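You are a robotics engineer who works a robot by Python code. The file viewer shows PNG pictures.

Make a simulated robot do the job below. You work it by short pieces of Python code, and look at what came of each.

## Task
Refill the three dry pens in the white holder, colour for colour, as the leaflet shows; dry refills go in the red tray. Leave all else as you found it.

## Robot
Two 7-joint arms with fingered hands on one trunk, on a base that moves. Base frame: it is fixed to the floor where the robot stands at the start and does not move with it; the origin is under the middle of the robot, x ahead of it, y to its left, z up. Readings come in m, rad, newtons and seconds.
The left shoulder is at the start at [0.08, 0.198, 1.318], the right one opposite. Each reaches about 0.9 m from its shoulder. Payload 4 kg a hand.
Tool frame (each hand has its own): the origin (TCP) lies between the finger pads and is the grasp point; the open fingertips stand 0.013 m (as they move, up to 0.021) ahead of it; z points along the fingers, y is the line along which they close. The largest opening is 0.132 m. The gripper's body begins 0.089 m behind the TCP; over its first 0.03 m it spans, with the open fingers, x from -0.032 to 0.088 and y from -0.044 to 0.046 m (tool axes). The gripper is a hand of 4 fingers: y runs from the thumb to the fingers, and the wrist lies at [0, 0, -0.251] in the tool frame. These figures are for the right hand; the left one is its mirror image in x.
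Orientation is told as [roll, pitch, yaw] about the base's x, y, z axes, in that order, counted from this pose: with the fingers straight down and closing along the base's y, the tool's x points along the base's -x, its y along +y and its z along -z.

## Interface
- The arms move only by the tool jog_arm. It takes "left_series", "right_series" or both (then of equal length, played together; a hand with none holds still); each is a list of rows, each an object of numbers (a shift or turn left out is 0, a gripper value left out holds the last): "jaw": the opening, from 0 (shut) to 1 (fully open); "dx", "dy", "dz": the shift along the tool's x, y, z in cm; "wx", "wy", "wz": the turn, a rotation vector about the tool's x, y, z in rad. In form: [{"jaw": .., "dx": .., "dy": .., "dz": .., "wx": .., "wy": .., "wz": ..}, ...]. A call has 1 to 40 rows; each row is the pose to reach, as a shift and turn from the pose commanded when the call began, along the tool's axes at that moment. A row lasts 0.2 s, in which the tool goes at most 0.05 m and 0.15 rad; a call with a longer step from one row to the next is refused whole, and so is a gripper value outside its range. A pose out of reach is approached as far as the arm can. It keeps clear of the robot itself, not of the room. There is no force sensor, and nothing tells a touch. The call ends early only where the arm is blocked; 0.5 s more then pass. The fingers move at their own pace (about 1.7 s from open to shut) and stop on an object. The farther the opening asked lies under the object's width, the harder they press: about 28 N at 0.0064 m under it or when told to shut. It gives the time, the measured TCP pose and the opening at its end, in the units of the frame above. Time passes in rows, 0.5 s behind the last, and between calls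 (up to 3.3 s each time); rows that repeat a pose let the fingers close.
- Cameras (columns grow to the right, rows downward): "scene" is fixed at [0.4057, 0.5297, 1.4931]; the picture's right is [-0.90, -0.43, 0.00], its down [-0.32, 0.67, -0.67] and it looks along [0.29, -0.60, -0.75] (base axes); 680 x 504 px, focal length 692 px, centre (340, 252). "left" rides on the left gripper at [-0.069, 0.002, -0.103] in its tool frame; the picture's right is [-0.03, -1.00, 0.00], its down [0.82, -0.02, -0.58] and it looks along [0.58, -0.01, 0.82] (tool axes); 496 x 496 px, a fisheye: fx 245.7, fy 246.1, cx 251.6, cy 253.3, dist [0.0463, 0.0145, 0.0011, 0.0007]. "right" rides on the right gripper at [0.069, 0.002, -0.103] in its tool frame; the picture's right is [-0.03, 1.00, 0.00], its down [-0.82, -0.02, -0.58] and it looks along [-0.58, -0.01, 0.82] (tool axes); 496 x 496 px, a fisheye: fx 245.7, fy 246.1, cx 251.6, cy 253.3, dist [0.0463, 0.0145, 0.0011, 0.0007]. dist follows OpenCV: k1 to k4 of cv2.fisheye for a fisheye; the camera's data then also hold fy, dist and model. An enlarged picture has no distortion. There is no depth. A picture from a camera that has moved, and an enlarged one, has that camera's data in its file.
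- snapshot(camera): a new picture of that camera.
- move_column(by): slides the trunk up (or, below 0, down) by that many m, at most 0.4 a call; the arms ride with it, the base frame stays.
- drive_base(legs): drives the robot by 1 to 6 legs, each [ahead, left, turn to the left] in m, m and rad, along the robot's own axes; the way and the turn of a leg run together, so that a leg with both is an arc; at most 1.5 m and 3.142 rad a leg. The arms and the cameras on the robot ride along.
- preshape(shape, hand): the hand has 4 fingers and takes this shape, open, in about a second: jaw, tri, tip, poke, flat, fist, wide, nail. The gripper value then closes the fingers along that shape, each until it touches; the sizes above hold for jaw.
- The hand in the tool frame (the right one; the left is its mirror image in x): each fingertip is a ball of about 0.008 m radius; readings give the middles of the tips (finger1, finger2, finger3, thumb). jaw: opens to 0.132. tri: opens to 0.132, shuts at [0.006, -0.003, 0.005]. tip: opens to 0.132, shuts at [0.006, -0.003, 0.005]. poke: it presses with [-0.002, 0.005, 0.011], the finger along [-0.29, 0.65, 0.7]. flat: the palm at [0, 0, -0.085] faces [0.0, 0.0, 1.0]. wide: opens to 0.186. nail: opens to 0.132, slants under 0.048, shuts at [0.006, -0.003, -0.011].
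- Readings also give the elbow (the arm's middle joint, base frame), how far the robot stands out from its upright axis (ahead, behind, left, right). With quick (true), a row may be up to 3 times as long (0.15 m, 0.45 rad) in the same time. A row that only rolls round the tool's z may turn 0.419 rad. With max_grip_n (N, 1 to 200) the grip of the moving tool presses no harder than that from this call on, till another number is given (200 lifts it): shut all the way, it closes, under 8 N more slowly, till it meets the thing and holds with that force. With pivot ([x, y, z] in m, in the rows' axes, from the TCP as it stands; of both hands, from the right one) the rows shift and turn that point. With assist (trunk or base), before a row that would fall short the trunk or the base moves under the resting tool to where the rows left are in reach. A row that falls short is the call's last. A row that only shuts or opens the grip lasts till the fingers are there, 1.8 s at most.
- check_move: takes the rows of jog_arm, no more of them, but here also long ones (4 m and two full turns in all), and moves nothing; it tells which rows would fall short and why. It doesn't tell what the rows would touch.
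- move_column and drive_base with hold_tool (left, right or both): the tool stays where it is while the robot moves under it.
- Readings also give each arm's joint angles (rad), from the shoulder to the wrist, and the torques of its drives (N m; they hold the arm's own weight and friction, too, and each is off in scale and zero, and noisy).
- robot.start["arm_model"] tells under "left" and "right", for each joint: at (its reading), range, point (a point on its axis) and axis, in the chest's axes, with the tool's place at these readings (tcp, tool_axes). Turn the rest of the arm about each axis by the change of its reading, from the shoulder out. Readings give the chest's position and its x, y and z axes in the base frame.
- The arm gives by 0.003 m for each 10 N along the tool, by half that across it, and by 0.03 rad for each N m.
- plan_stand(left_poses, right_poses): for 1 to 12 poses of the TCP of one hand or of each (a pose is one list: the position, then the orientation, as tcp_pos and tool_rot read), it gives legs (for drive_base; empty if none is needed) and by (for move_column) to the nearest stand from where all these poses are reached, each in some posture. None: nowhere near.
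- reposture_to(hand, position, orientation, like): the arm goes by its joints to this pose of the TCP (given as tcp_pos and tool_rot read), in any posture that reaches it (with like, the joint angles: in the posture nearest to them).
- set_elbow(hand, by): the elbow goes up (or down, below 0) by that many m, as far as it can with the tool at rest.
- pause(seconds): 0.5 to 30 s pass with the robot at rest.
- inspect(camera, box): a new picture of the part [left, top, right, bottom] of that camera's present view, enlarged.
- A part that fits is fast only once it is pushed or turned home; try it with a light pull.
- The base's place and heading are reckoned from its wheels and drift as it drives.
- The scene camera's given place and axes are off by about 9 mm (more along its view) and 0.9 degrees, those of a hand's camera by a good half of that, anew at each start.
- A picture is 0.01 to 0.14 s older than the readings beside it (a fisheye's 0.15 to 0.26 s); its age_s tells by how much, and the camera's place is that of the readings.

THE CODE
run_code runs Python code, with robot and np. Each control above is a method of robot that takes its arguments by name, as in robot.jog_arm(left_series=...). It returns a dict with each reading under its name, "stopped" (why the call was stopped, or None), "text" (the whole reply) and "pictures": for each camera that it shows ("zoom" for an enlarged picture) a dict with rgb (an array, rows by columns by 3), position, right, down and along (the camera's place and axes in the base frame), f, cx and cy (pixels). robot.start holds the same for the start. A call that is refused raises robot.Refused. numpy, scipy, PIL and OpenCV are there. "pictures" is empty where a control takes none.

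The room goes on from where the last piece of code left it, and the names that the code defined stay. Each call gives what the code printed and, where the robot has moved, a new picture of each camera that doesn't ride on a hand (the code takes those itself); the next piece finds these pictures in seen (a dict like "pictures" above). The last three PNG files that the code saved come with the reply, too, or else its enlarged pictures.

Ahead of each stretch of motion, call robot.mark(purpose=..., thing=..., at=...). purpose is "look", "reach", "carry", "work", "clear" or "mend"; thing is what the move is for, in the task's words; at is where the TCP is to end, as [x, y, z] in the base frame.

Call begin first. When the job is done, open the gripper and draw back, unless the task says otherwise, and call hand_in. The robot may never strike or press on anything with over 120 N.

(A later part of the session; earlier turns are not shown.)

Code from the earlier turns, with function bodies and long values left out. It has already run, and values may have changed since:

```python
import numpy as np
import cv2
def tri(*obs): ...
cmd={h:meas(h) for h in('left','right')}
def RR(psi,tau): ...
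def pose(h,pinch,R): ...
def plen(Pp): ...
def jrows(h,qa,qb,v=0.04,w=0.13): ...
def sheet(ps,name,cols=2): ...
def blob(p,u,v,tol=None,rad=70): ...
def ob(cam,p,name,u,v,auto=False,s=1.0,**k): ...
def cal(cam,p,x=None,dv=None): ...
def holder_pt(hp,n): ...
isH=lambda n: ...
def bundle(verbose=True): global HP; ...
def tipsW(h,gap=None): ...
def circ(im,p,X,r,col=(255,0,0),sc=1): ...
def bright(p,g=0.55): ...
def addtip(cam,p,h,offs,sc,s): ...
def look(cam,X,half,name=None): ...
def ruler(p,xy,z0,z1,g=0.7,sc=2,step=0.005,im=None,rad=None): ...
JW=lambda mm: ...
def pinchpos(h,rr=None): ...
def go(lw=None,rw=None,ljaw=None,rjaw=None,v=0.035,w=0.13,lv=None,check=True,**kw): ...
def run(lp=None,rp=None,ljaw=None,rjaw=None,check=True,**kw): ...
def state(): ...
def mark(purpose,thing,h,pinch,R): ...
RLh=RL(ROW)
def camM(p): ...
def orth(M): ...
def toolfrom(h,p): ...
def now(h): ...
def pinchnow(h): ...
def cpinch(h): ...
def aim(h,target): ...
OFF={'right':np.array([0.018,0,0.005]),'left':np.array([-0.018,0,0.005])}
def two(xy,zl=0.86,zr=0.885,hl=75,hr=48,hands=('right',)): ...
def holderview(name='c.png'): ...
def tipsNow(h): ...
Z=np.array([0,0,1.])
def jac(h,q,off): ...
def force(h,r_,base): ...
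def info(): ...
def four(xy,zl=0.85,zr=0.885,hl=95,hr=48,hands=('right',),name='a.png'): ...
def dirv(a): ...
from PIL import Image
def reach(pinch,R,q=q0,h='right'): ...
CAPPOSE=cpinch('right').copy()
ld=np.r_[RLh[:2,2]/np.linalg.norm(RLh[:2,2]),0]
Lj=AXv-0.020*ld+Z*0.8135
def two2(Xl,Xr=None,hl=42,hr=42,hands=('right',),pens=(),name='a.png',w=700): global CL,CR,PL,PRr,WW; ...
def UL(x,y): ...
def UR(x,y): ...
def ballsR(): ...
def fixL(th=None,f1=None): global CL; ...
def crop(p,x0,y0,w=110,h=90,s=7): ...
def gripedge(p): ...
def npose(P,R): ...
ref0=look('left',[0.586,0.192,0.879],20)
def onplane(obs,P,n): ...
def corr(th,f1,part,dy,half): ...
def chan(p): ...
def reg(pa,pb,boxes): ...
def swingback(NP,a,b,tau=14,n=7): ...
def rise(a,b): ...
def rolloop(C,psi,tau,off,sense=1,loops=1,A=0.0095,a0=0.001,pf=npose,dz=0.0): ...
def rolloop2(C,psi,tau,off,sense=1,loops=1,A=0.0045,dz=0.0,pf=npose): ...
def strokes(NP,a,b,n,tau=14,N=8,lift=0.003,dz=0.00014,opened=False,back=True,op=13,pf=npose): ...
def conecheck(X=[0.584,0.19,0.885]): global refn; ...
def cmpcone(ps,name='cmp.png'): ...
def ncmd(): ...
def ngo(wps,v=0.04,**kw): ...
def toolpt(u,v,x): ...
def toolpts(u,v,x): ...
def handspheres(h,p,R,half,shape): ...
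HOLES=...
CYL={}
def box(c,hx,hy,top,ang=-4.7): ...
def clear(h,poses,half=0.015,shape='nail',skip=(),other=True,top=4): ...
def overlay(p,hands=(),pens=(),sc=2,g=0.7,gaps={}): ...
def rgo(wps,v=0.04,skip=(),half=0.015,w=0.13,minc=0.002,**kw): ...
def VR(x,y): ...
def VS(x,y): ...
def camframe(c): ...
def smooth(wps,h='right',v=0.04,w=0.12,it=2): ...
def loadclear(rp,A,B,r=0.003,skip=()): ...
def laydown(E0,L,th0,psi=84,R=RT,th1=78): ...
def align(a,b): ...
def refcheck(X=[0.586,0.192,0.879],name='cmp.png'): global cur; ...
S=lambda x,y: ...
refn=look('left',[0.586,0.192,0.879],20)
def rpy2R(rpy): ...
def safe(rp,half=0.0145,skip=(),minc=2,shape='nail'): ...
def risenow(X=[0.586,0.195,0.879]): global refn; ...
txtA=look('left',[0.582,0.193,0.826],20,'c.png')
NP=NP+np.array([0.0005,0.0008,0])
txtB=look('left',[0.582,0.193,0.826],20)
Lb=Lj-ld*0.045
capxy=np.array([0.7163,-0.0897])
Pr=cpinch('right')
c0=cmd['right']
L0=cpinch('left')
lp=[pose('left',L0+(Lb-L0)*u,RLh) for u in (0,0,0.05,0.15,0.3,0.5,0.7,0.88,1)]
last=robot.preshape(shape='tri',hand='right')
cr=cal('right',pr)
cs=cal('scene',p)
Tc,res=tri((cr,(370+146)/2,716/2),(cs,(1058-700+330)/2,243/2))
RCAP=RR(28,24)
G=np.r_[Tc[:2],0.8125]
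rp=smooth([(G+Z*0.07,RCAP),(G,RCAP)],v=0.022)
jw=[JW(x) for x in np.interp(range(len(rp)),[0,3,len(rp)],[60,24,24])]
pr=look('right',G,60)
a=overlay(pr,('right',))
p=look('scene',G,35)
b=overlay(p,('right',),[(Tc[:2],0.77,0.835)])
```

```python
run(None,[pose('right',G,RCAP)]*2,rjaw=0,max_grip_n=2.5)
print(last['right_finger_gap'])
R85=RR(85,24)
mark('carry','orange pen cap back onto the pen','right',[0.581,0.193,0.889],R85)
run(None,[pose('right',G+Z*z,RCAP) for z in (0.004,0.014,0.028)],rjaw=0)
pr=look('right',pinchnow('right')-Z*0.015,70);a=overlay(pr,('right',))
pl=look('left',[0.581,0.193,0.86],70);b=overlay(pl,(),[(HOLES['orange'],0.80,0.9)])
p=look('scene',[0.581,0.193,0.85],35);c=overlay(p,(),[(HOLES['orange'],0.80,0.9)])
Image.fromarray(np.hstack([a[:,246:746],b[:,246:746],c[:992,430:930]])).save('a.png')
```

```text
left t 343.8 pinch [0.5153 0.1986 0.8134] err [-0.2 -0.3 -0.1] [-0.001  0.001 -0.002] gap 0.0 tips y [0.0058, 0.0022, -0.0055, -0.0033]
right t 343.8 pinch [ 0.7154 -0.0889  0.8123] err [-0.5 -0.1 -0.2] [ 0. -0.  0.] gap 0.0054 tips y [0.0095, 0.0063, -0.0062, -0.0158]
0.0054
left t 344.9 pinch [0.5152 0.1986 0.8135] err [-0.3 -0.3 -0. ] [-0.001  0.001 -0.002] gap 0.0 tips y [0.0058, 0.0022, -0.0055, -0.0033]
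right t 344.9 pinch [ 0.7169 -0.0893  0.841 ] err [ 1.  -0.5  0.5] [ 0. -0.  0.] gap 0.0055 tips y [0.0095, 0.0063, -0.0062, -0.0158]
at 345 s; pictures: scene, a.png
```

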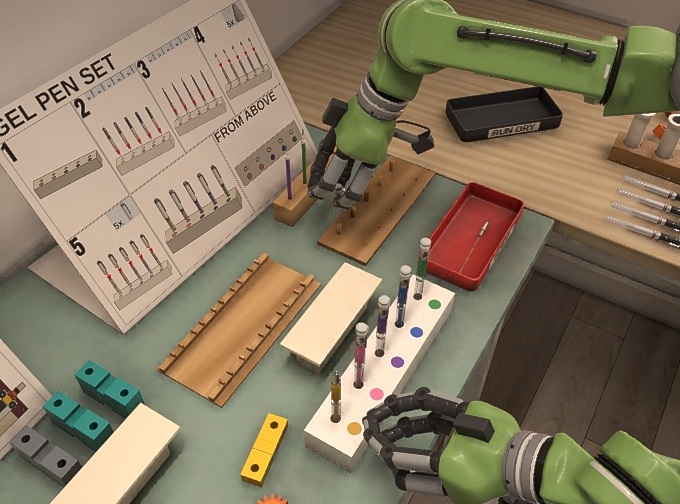

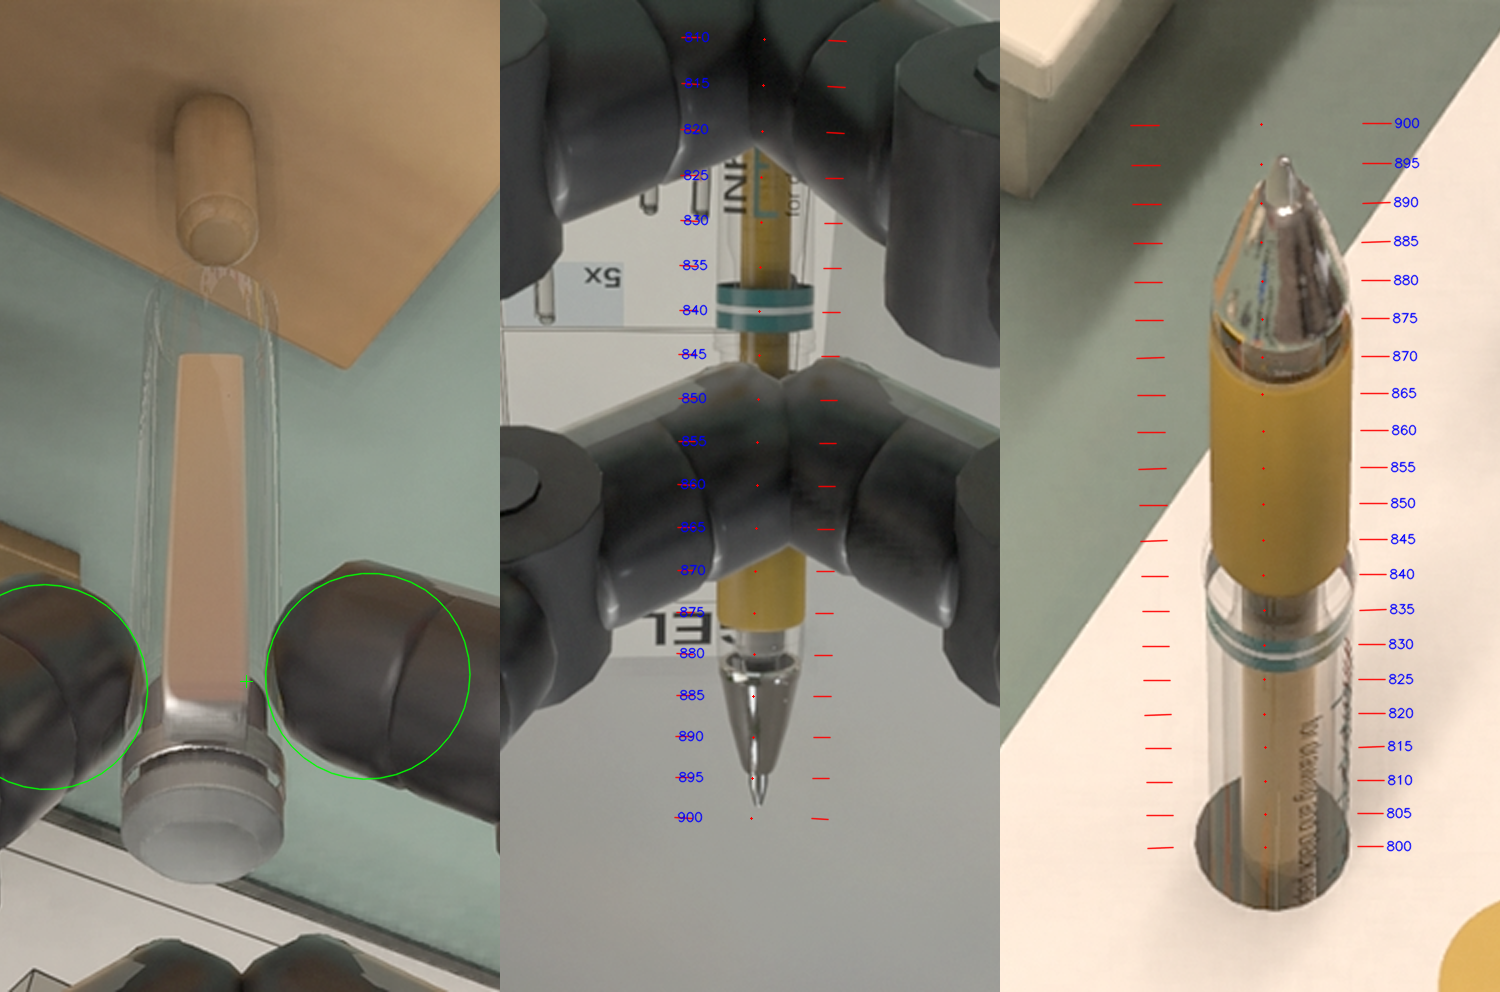

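```python
cl=cal('left',pl);cs=cal('scene',p)
Tp,res=tri((cl,(759-500+246)/2,804/2),(cs,(1285-1000+430)/2,158/2));print(Tp,res)
CYL.pop('parked cap',None)
off=np.array([0,-0.002,0])
tgt=Tp+Z*(0.043+0.008)-R85@off
rp=smooth([(G+Z*0.11+[-0.02,0.02,0],RR(36,24)),([0.63,0.15,0.985],RR(70,24)),(tgt+Z*0.03,R85),(tgt,R85)],v=0.035)
safe(rp,half=0.014,shape='tri',skip=('orange','orange clip'));print(loadclear(rp,OFF['right'],OFF['right']+RCAP.T@(-Z*0.043),0.008,skip=('orange','orange clip','P0')))
run(None,rp,rjaw=0)
two2(Tp+Z*0.02,Tp+Z*0.015,hl=50,hr=60,hands=(),name='a.png')
```

```text
[0.5783 0.1937 0.8976] [0.0004, 0.0004]
13 rows; new purple 35(idleT0,row 0); new green 41(idleT1,row 0); pink 56(workT0,row 12); P0 58(workTnail,row 0)
[('board', 36, 0), ('pink', 36, 12), ('P1', 40, 0), ('table', 46, 0)]
left t 348.4 pinch [0.5167 0.2006 0.8141] err [1.2 1.7 0.6] [-0.002  0.001 -0.001] gap 0.0 tips y [0.0058, 0.0022, -0.0055, -0.0033]
right t 348.4 pinch [0.5771 0.1926 0.9491] err [ 0.9 -1.4  0.6] [ 0.001  0.005 -0.005] gap 0.0055 tips y [0.0095, 0.0063, -0.0062, -0.0158]
at 348 s; pictures: scene, a.png
```

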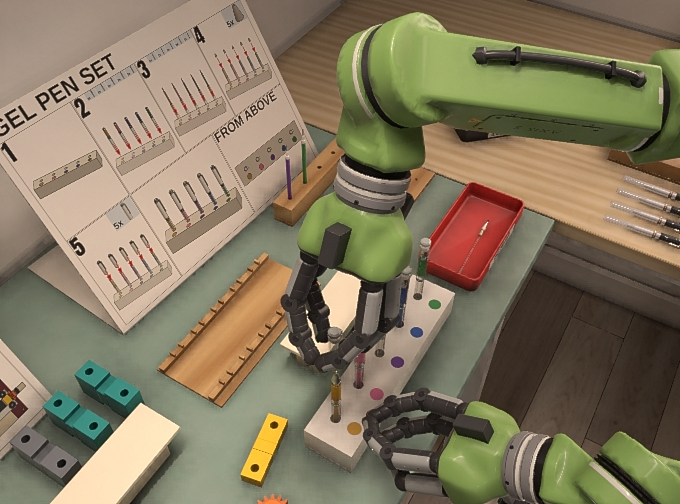

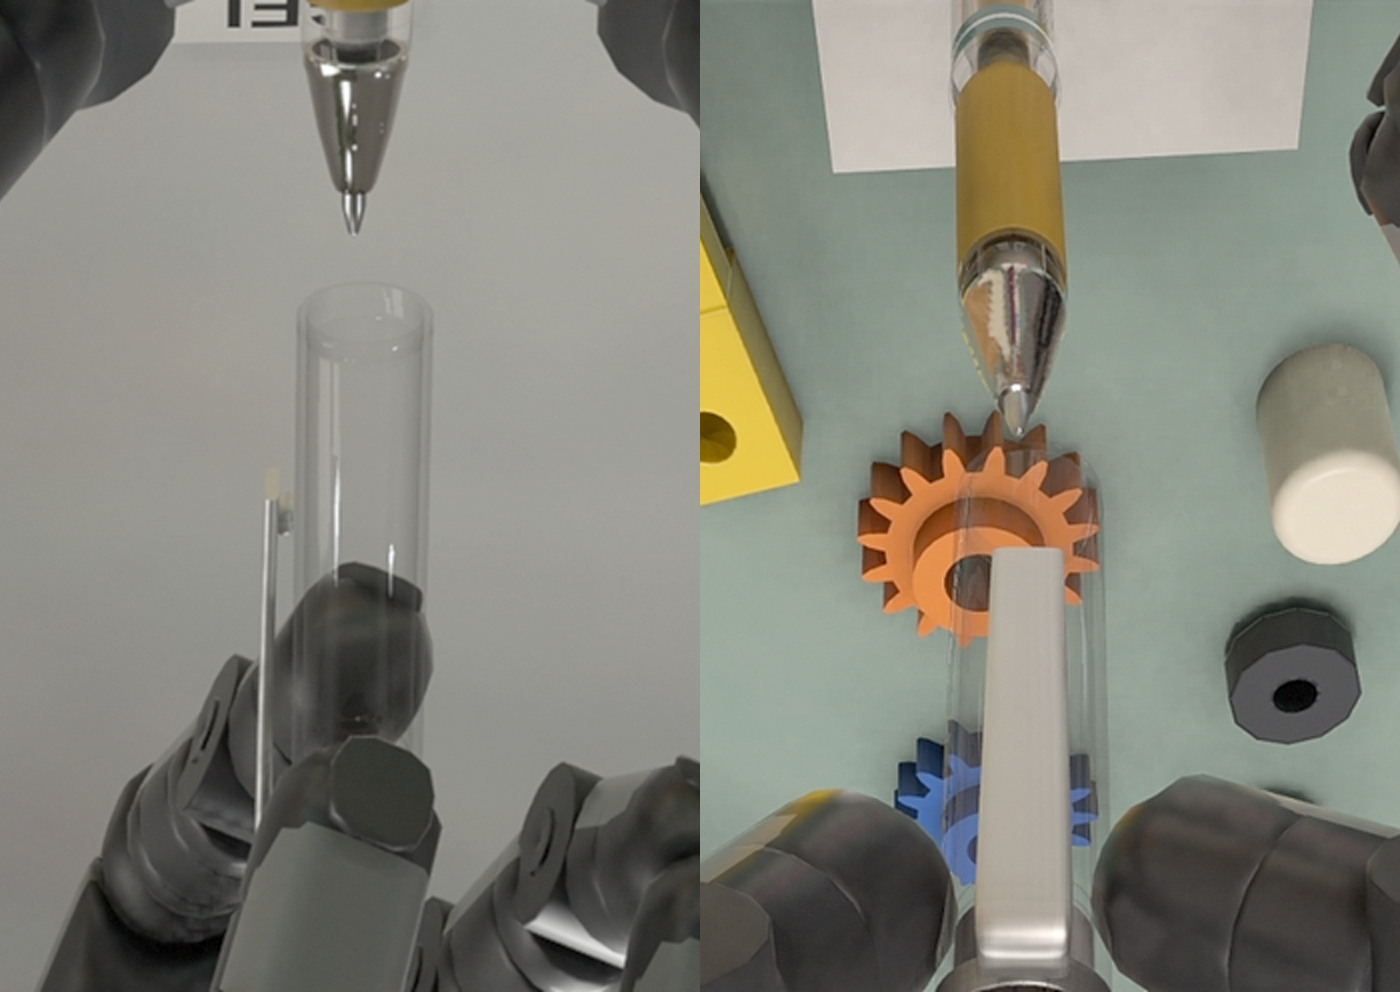

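```python
Pa=cpinch('right')+np.array([0.0007,-0.0012,0]);Pb=np.array([0.5775,0.1930,0.885])
rp=[pose('right',Pa+(Pb-Pa)*u,R85) for u in (0.05,0.17,0.3,0.42,0.55,0.7,0.84,0.94,1)]
safe(rp,half=0.014,shape='tri',skip=('orange','orange clip'))
run(None,rp,rjaw=0)
info()
def capcheck(xy,name='a.png',hl=75):
    pl=look('left',[*xy,0.865],hl);a=overlay(pl,(),[(xy,0.83,0.905)])
    pr=look('right',[*xy,0.87],75);b=overlay(pr,(),[(xy,0.83,0.905)])
    pl2=look('left',[*xy,0.842],16);c=overlay(pl2,(),[(xy,0.835,0.85)])
    Image.fromarray(np.hstack([a[:,246:746],b[:,246:746],c[:,146:846]])).save(name)
capcheck(HOLES['orange'])
```

```text
9 rows; other hand 34(workF0,row 8); pink 36(workT0,row 6); pink clip 45(workT1,row 8); purple 55(cam,row 8)
left t 350.6 pinch [0.5162 0.2004 0.8144] err [0.7 1.5 0.9] [-0.002  0.001 -0.001] gap 0.0 tips y [0.0058, 0.0022, -0.0055, -0.0033]
right t 350.6 pinch [0.5777 0.195  0.8861] err [0.1 1.9 1.1] [ 0.002 -0.004  0.003] gap 0.0052 tips y [0.0095, 0.0063, -0.0062, -0.0153]
tips [ 5.8  6.3  2.2  3.8 -5.5  5.5 -3.3  4.3] [  9.5   5.5   6.3   5.9  -6.2   6.5 -15.3   4.6]
F L [-3.6  0.1  1.3] R [-0.3  1.1 -4. ]
[0.5156 0.1997 0.8142] [0.5788 0.1948 0.8869]
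at 351 s; pictures: scene, a.png
```

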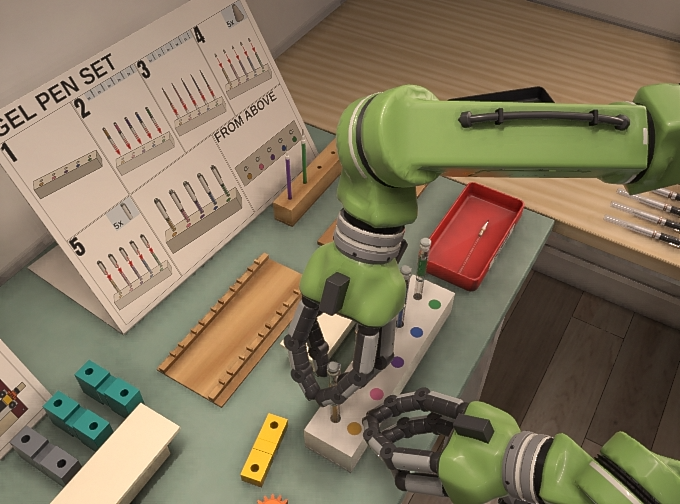

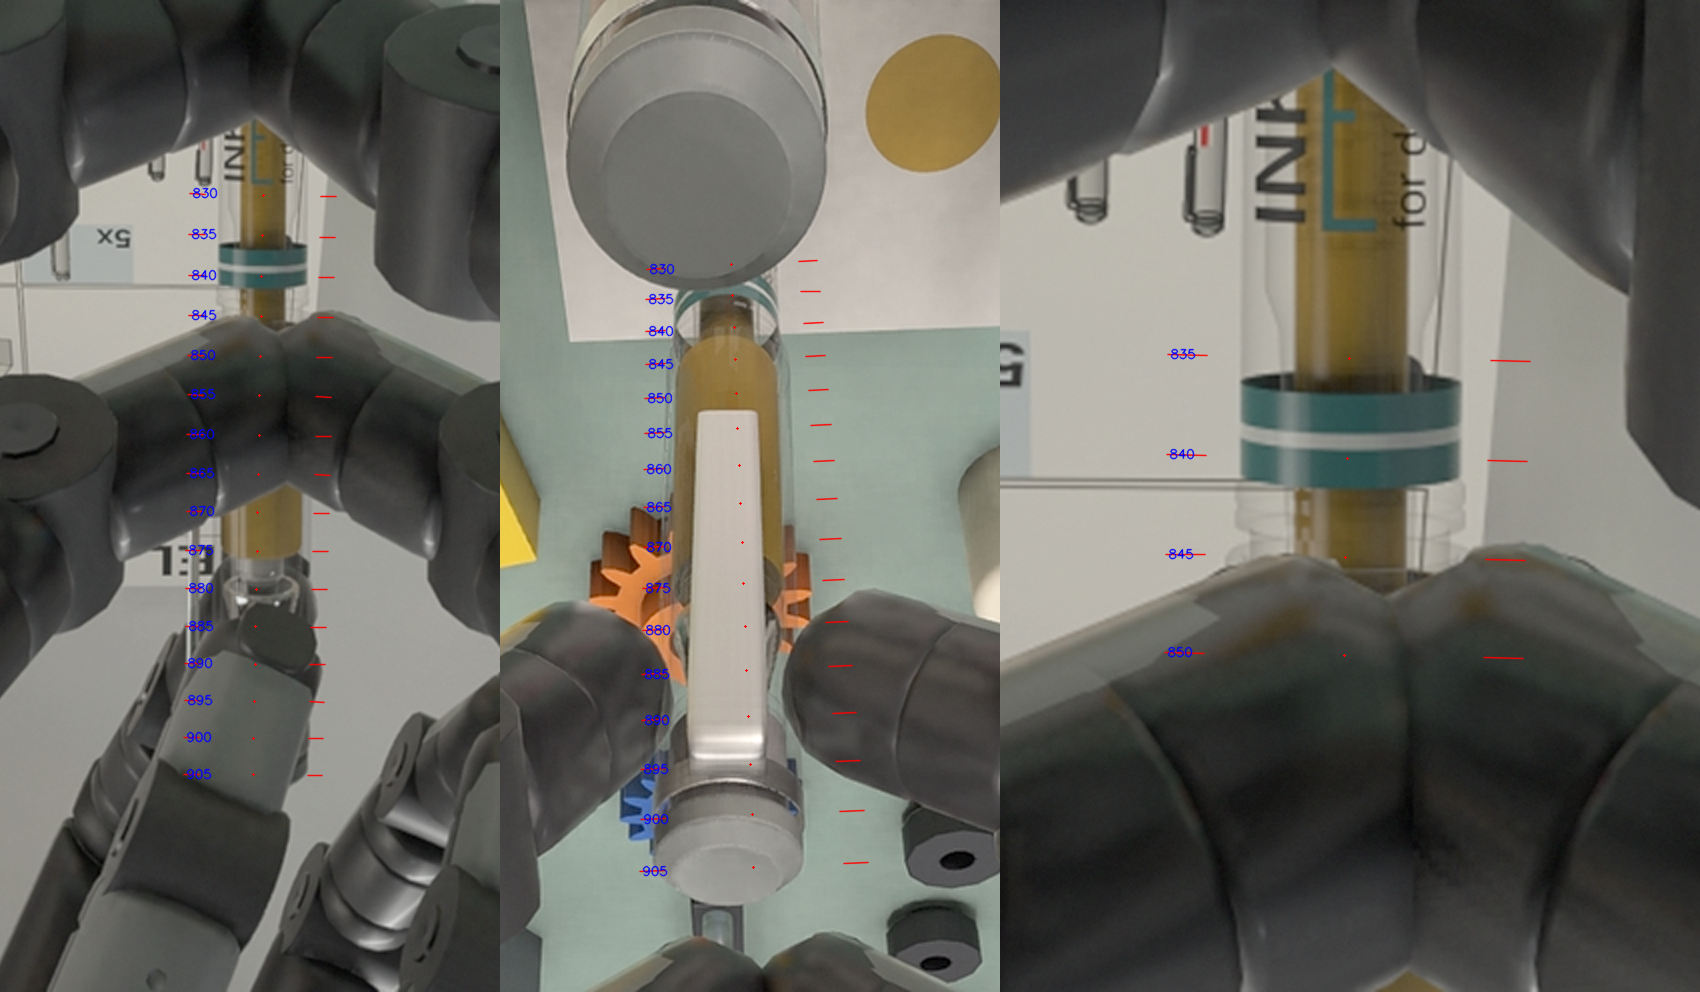

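```python
Pp=cpinch('right')+np.array([0,-0.0007,0])
mark('work','orange pen cap: press home','right',Pp-Z*0.004,R85)
run(None,[pose('right',Pp-Z*z,R85) for z in (0,0,0.003,0.006,0.009,0.011)],rjaw=0,max_grip_n=9)
info();capcheck(HOLES['orange'])
```

```text
left t 352.0 pinch [0.5162 0.199  0.8143] err [0.7 0.1 0.8] [-0.001 -0.002  0.002] gap 0.0 tips y [0.0058, 0.0022, -0.0055, -0.0033]
right t 352.0 pinch [0.5787 0.1926 0.8778] err [1.1 0.2 3.8] [ 0.002 -0.006  0.002] gap 0.0052 tips y [0.0062, 0.0046, -0.0062, -0.012]
tips [ 5.8  6.3  2.2  3.8 -5.5  5.5 -3.3  4.3] [  6.2   2.9   4.6   6.3  -6.2   6.5 -12.    2.6]
F L [-6.3  0.3  3.2] R [ 0.1  3.7 -7.4]
[0.5168 0.1988 0.8154] [0.5801 0.1918 0.8799]
at 352 s; pictures: scene, a.png
```

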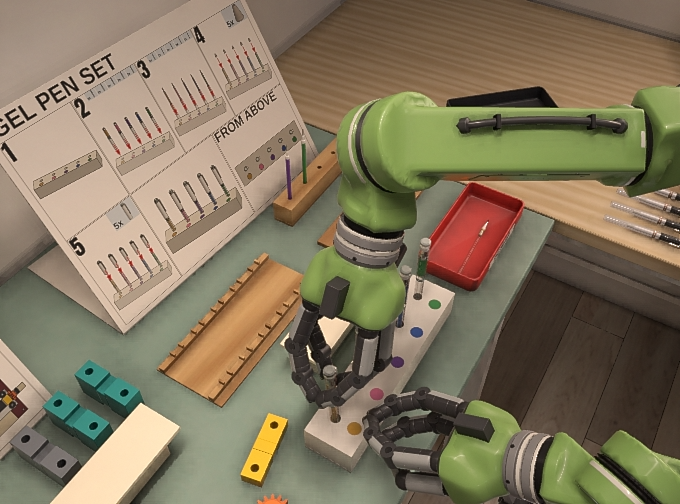

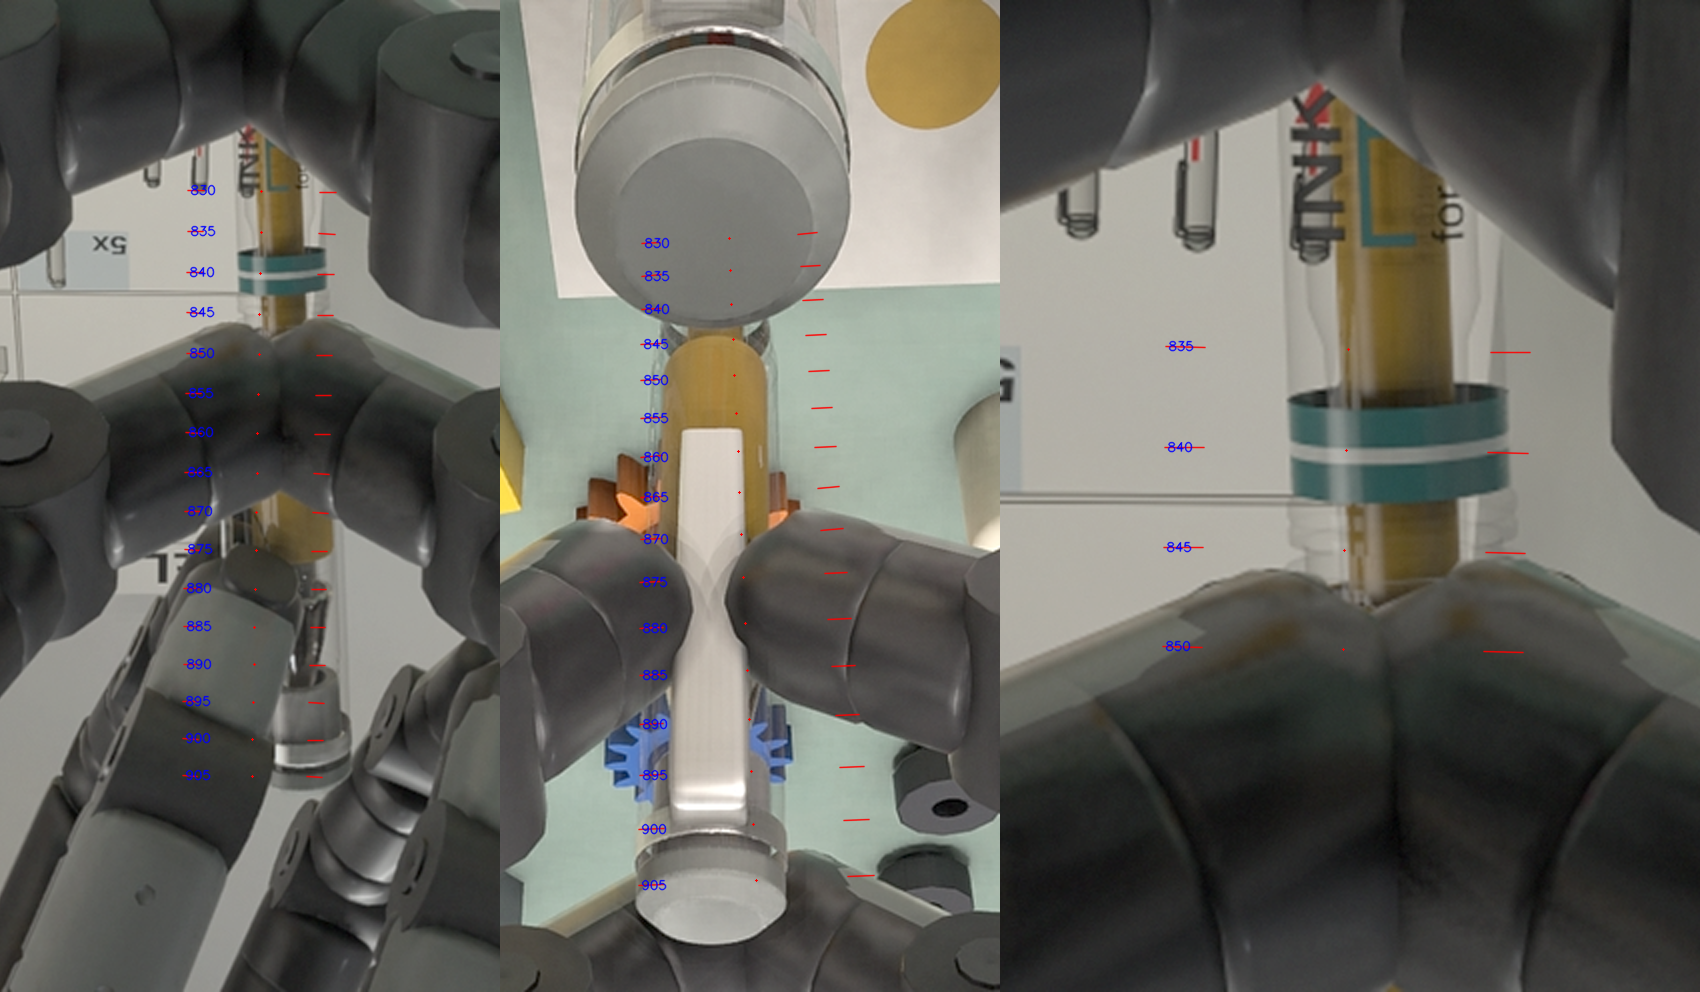

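```python
Pp=cpinch('right');Pt=np.array([0.5803,0.1935,0.922])
rp=[pose('right',Pp+Z*0.004,R85)]*2+[pose('right',np.r_[Pt[:2],z],R85) for z in (0.888,0.905,0.918,0.922)]+[pose('right',Pt,R85)]
mark('reach','orange pen cap: its top, to press it home','right',Pt,R85)
run(None,rp,rjaw=[0,JW(24),JW(24),JW(24),JW(24),JW(24),0],max_grip_n=200)
two2([0.5803,0.193,0.905],hl=45,hr=55,hands=('right',),name='a.png');info()
```

```text
left t 355.5 pinch [0.5172 0.2001 0.8129] err [ 1.7  1.2 -0.6] [-0.001 -0.001  0.   ] gap 0.0 tips y [0.0058, 0.0022, -0.0055, -0.0033]
right t 355.5 pinch [0.5803 0.1931 0.9228] err [-0.1 -0.4  0.8] [-0.    -0.002  0.002] gap 0.0001 tips y [0.0052, 0.0054, -0.0059, -0.005]
tips [ 5.8  6.3  2.2  3.8 -5.5  5.5 -3.3  4.3] [ 5.2  4.6  5.4  5.3 -5.9  4.8 -5.   5.6]
F L [-5.8  0.4  2.8] R [-1.   0.6  0.1]
[0.5166 0.1998 0.8138] [0.5809 0.1948 0.923 ]
at 355 s; pictures: scene, a.png
```

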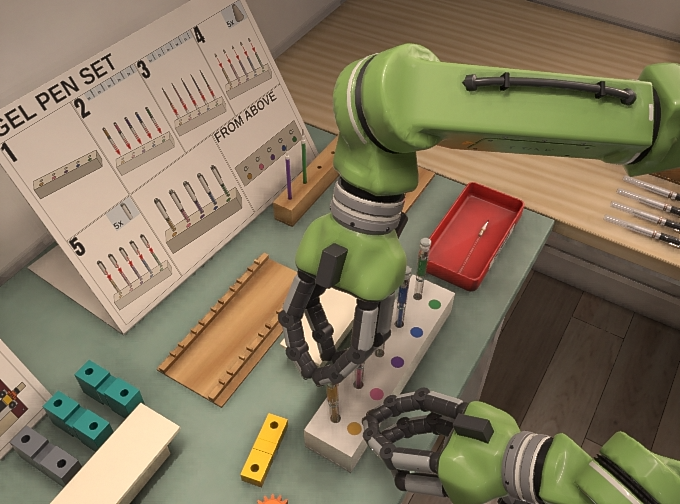

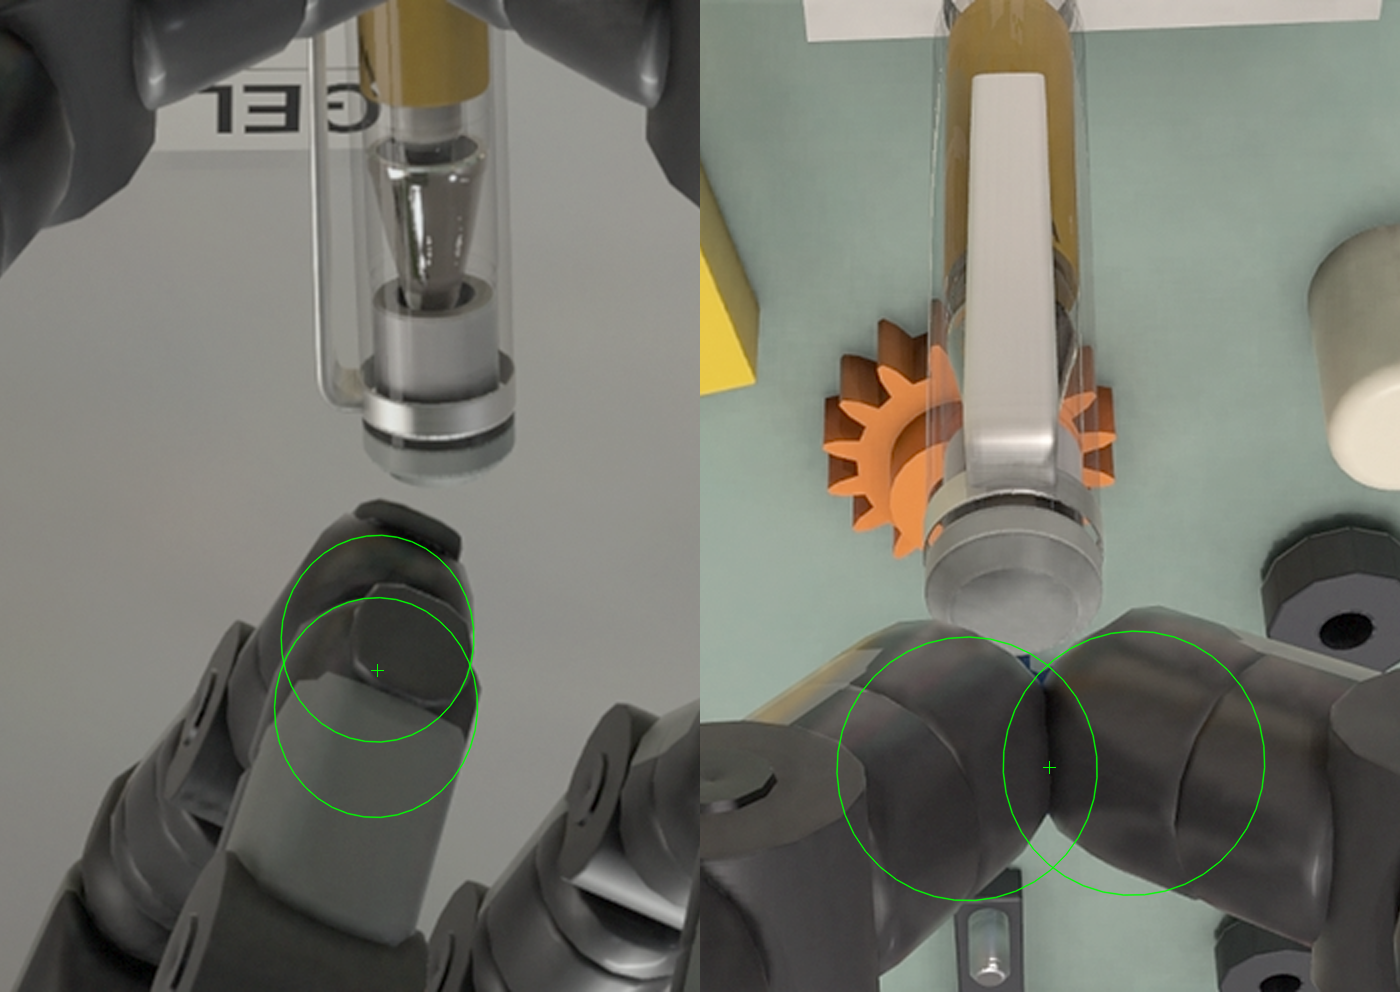

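```python
Tc,res=tri(UL(440,452),UR(1014,606));Bm,res2=tri(UL(378,670),UR(1049,760));print(Tc,res,Bm,res2,pinchnow('right'),cpinch('right'))
d=Tc-Bm;print(d)
P1=cpinch('right')+np.r_[d[:2],0]
zc=P1[2]+d[2]+0.0075   # commanded height at first touch
lean=(Tc-np.r_[HOLES['orange'],0.78]);lean/=lean[2]
mark('work','orange pen cap: press home','right',np.r_[P1[:2],zc-0.003],R85)
rp=[pose('right',np.r_[P1[:2],zc+0.004],R85)]+[pose('right',np.r_[P1[:2],zc]-lean*z,R85) for z in (0.0,0.004,0.008,0.012,0.014)]
run(None,rp,rjaw=0)
info();capcheck(HOLES['orange'])
```

```text
[0.5829 0.1993 0.9051] [0.0, 0.0] [0.5807 0.1947 0.9228] [0.0002, 0.0002] [0.5809 0.1948 0.923 ] [0.5803 0.1935 0.922 ]
[ 0.0022  0.0046 -0.0177]
left t 357.2 pinch [0.5157 0.1993 0.8138] err [0.2 0.4 0.4] [-0.001 -0.003  0.001] gap 0.0 tips y [0.0058, 0.0022, -0.0055, -0.0033]
right t 357.2 pinch [0.5845 0.2    0.9117] err [ 2.1  2.5 13.9] [ 0.002 -0.011  0.004] gap 0.0001 tips y [0.0045, 0.0042, -0.0049, -0.005]
tips [ 5.8  6.3  2.2  3.8 -5.5  5.5 -3.3  4.3] [ 4.5  3.1  4.2  5.3 -4.9  4.9 -5.   5.6]
F L [-7.1  0.1  3.8] R [  0.2   0.6 -20.9]
[0.5149 0.1995 0.8139] [0.5861 0.2016 0.9135]
at 357 s; pictures: scene, a.png
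```

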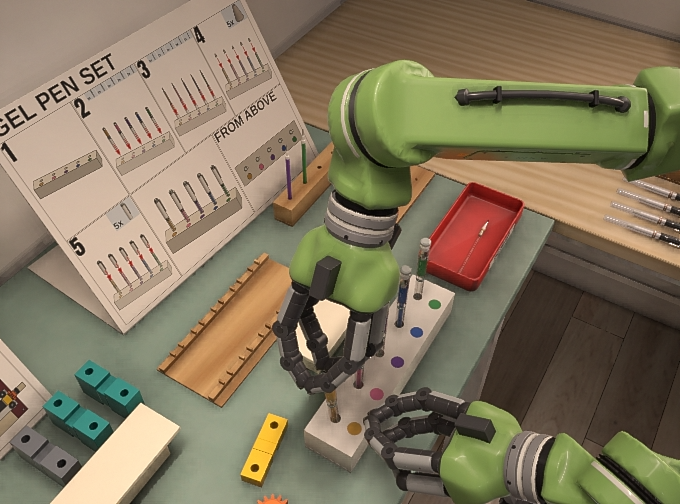

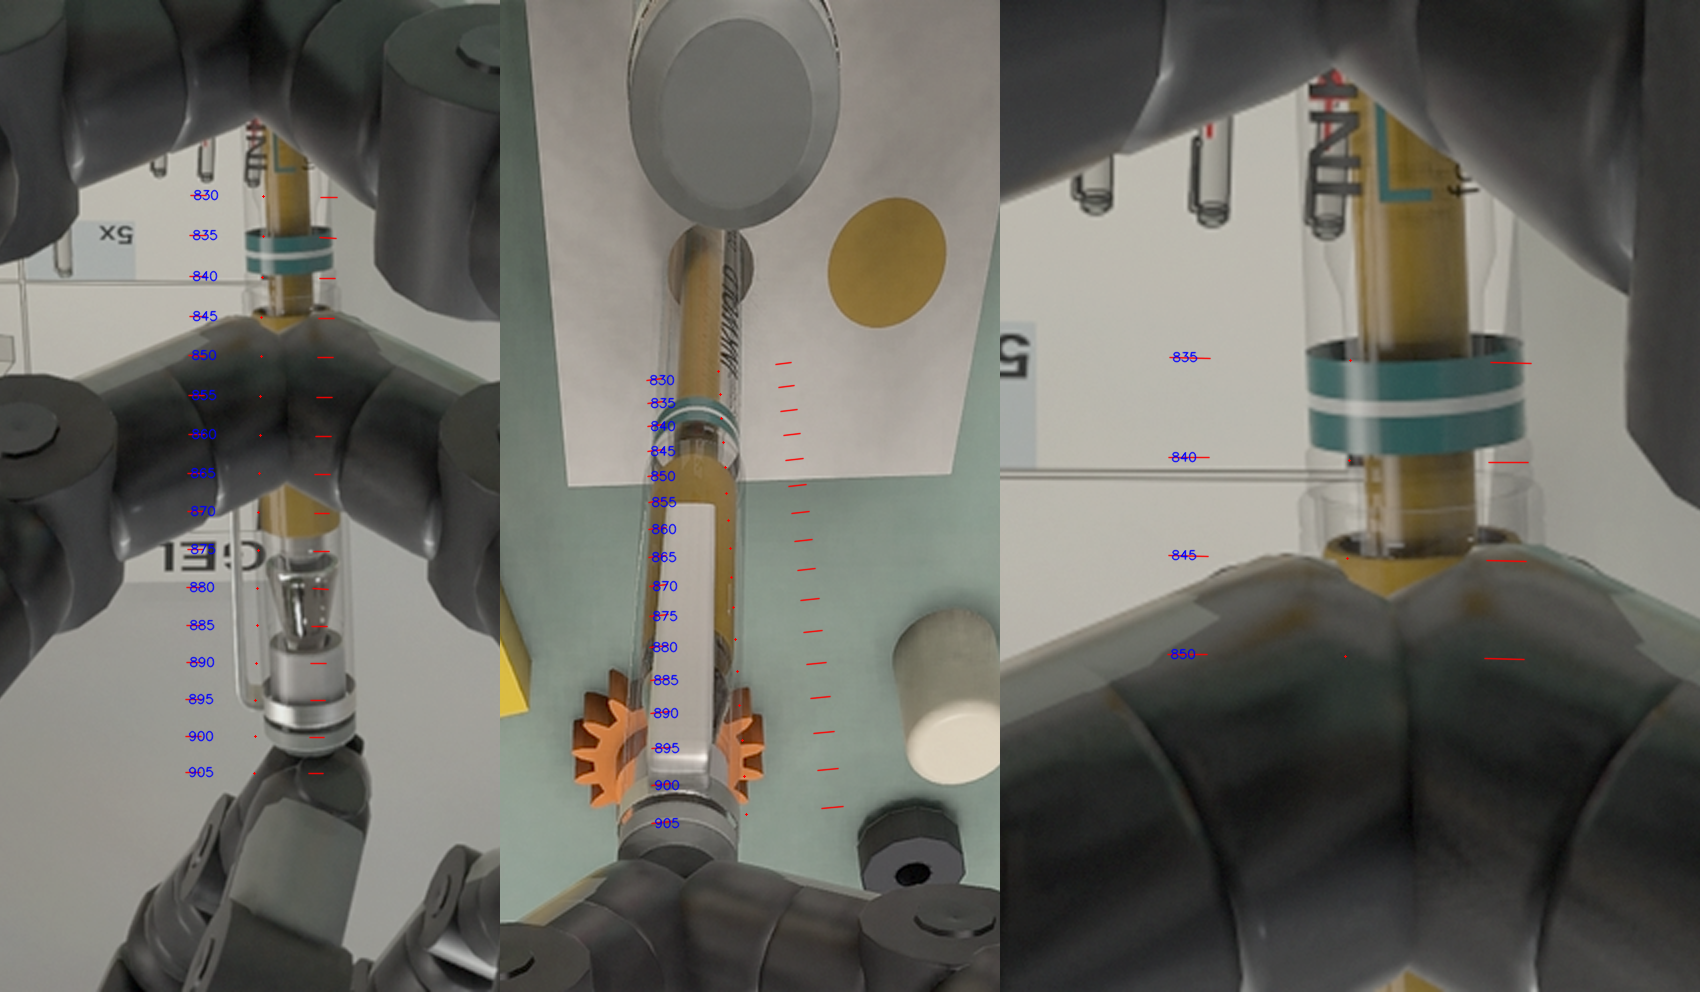

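```python
def seatpic(items,z=0.865,hl=62,name='a.png',cam='left'):
    outs=[]
    for xy,lean in items:
        X=np.r_[xy,z];pl=look(cam,X,hl);pc=cal(cam,pl)
        # rectified view of the plane through the pen's axis, facing the camera
        n=pc['position']-X;n[2]=0;n/=np.linalg.norm(n);s=np.cross(Z,n);a=np.r_[lean,1.]
        U,V=np.meshgrid(np.arange(-200,200)/14e3,(np.arange(1100)[::-1]-500)/14e3)
        W=X+U[...,None]*s+V[...,None]*a;d=W-pc['position']
        mx=pc['cx']+pc['f']*(d@pc['right'])/(d@pc['along']);my=pc['cy']+pc['f']*(d@pc['down'])/(d@pc['along'])
        o=cv2.remap(bright(pl,0.6),mx.astype('f4'),my.astype('f4'),cv2.INTER_CUBIC)
        for k in range(830,910,5):
            y=int(599-(k/1000-z)*14e3);cv2.line(o,(0,y),(25,y),(255,0,0),1);cv2.putText(o,str(k),(28,y+4),0,0.4,(0,0,255),1)
        outs.append(o)
    Image.fromarray(np.hstack(outs)).save(name)
seatpic([((0.5825,0.1975),(0.02,0.05)),(HOLES['pink'],(0,0)),(HOLES['purple'],(0,0))],hl=80)
```

```text
at 357 s; pictures: a.png
```

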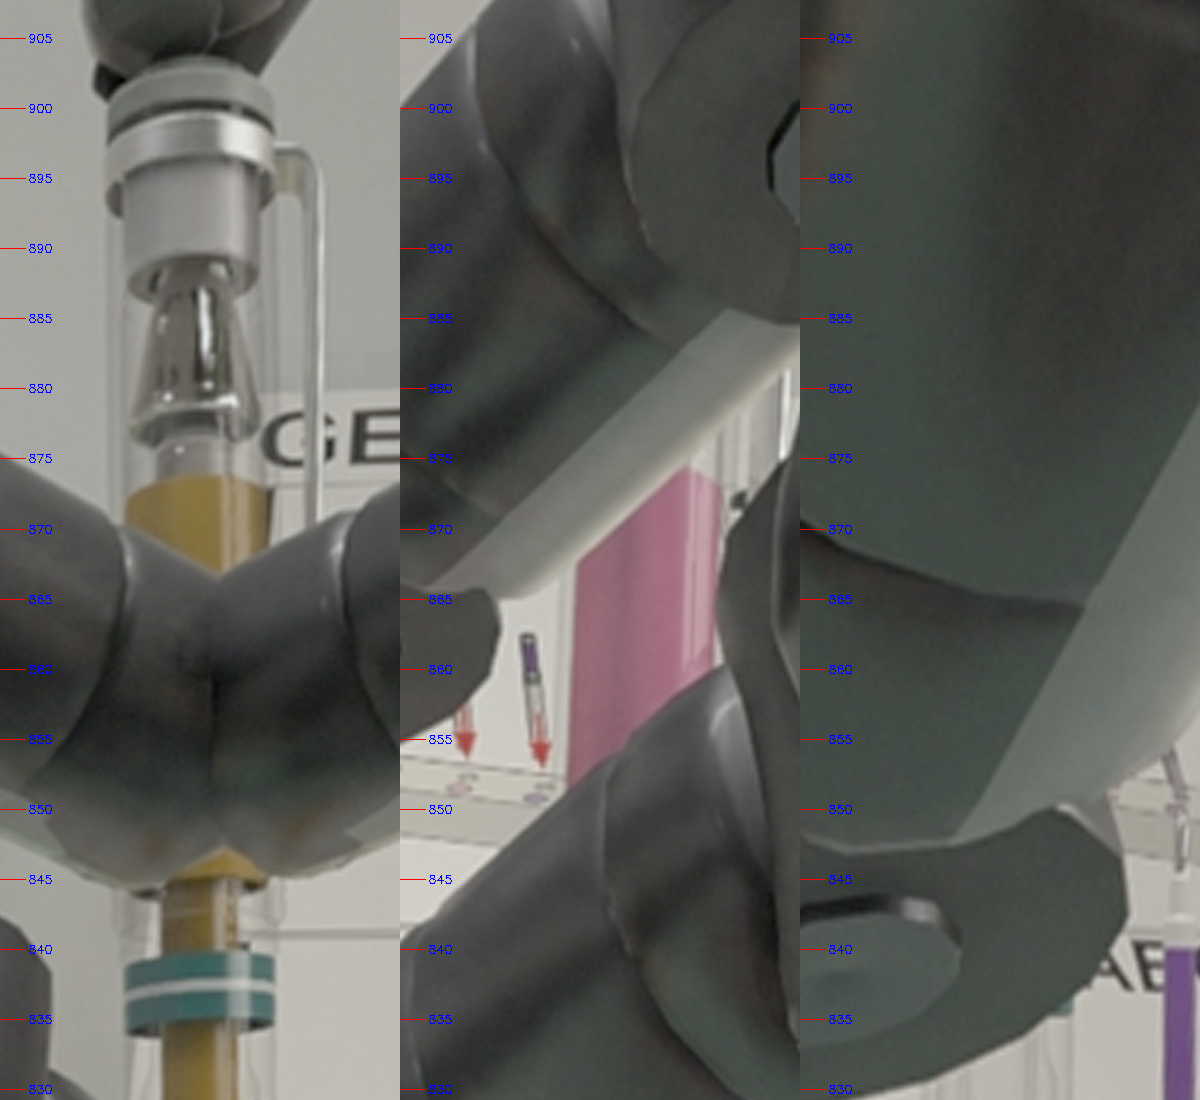

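```python
ims=[]
for k in ('p1','p2','po','base0','p3','pr_','cp','z1','z2','zR2'):
    im=cv2.resize(bright(globals()[k],0.6),(380,380));cv2.putText(im,k,(5,20),0,0.7,(255,0,0),2);ims.append(im)
Image.fromarray(np.vstack([np.hstack(ims[:5]),np.hstack(ims[5:])])).save('b.png')
outs=[]
for c_ in ('orange','pink','purple','blue','green'):
    xy=HOLES[c_] if c_!='orange' else (0.5825,0.1975)
    p=look('scene',[*xy,0.868],26);outs.append(cv2.resize(bright(p,0.7),None,fx=2,fy=2)[:,500:860])
Image.fromarray(np.hstack(outs)).save('a.png')
```

```text
at 357 s; pictures: b.png, a.png
```

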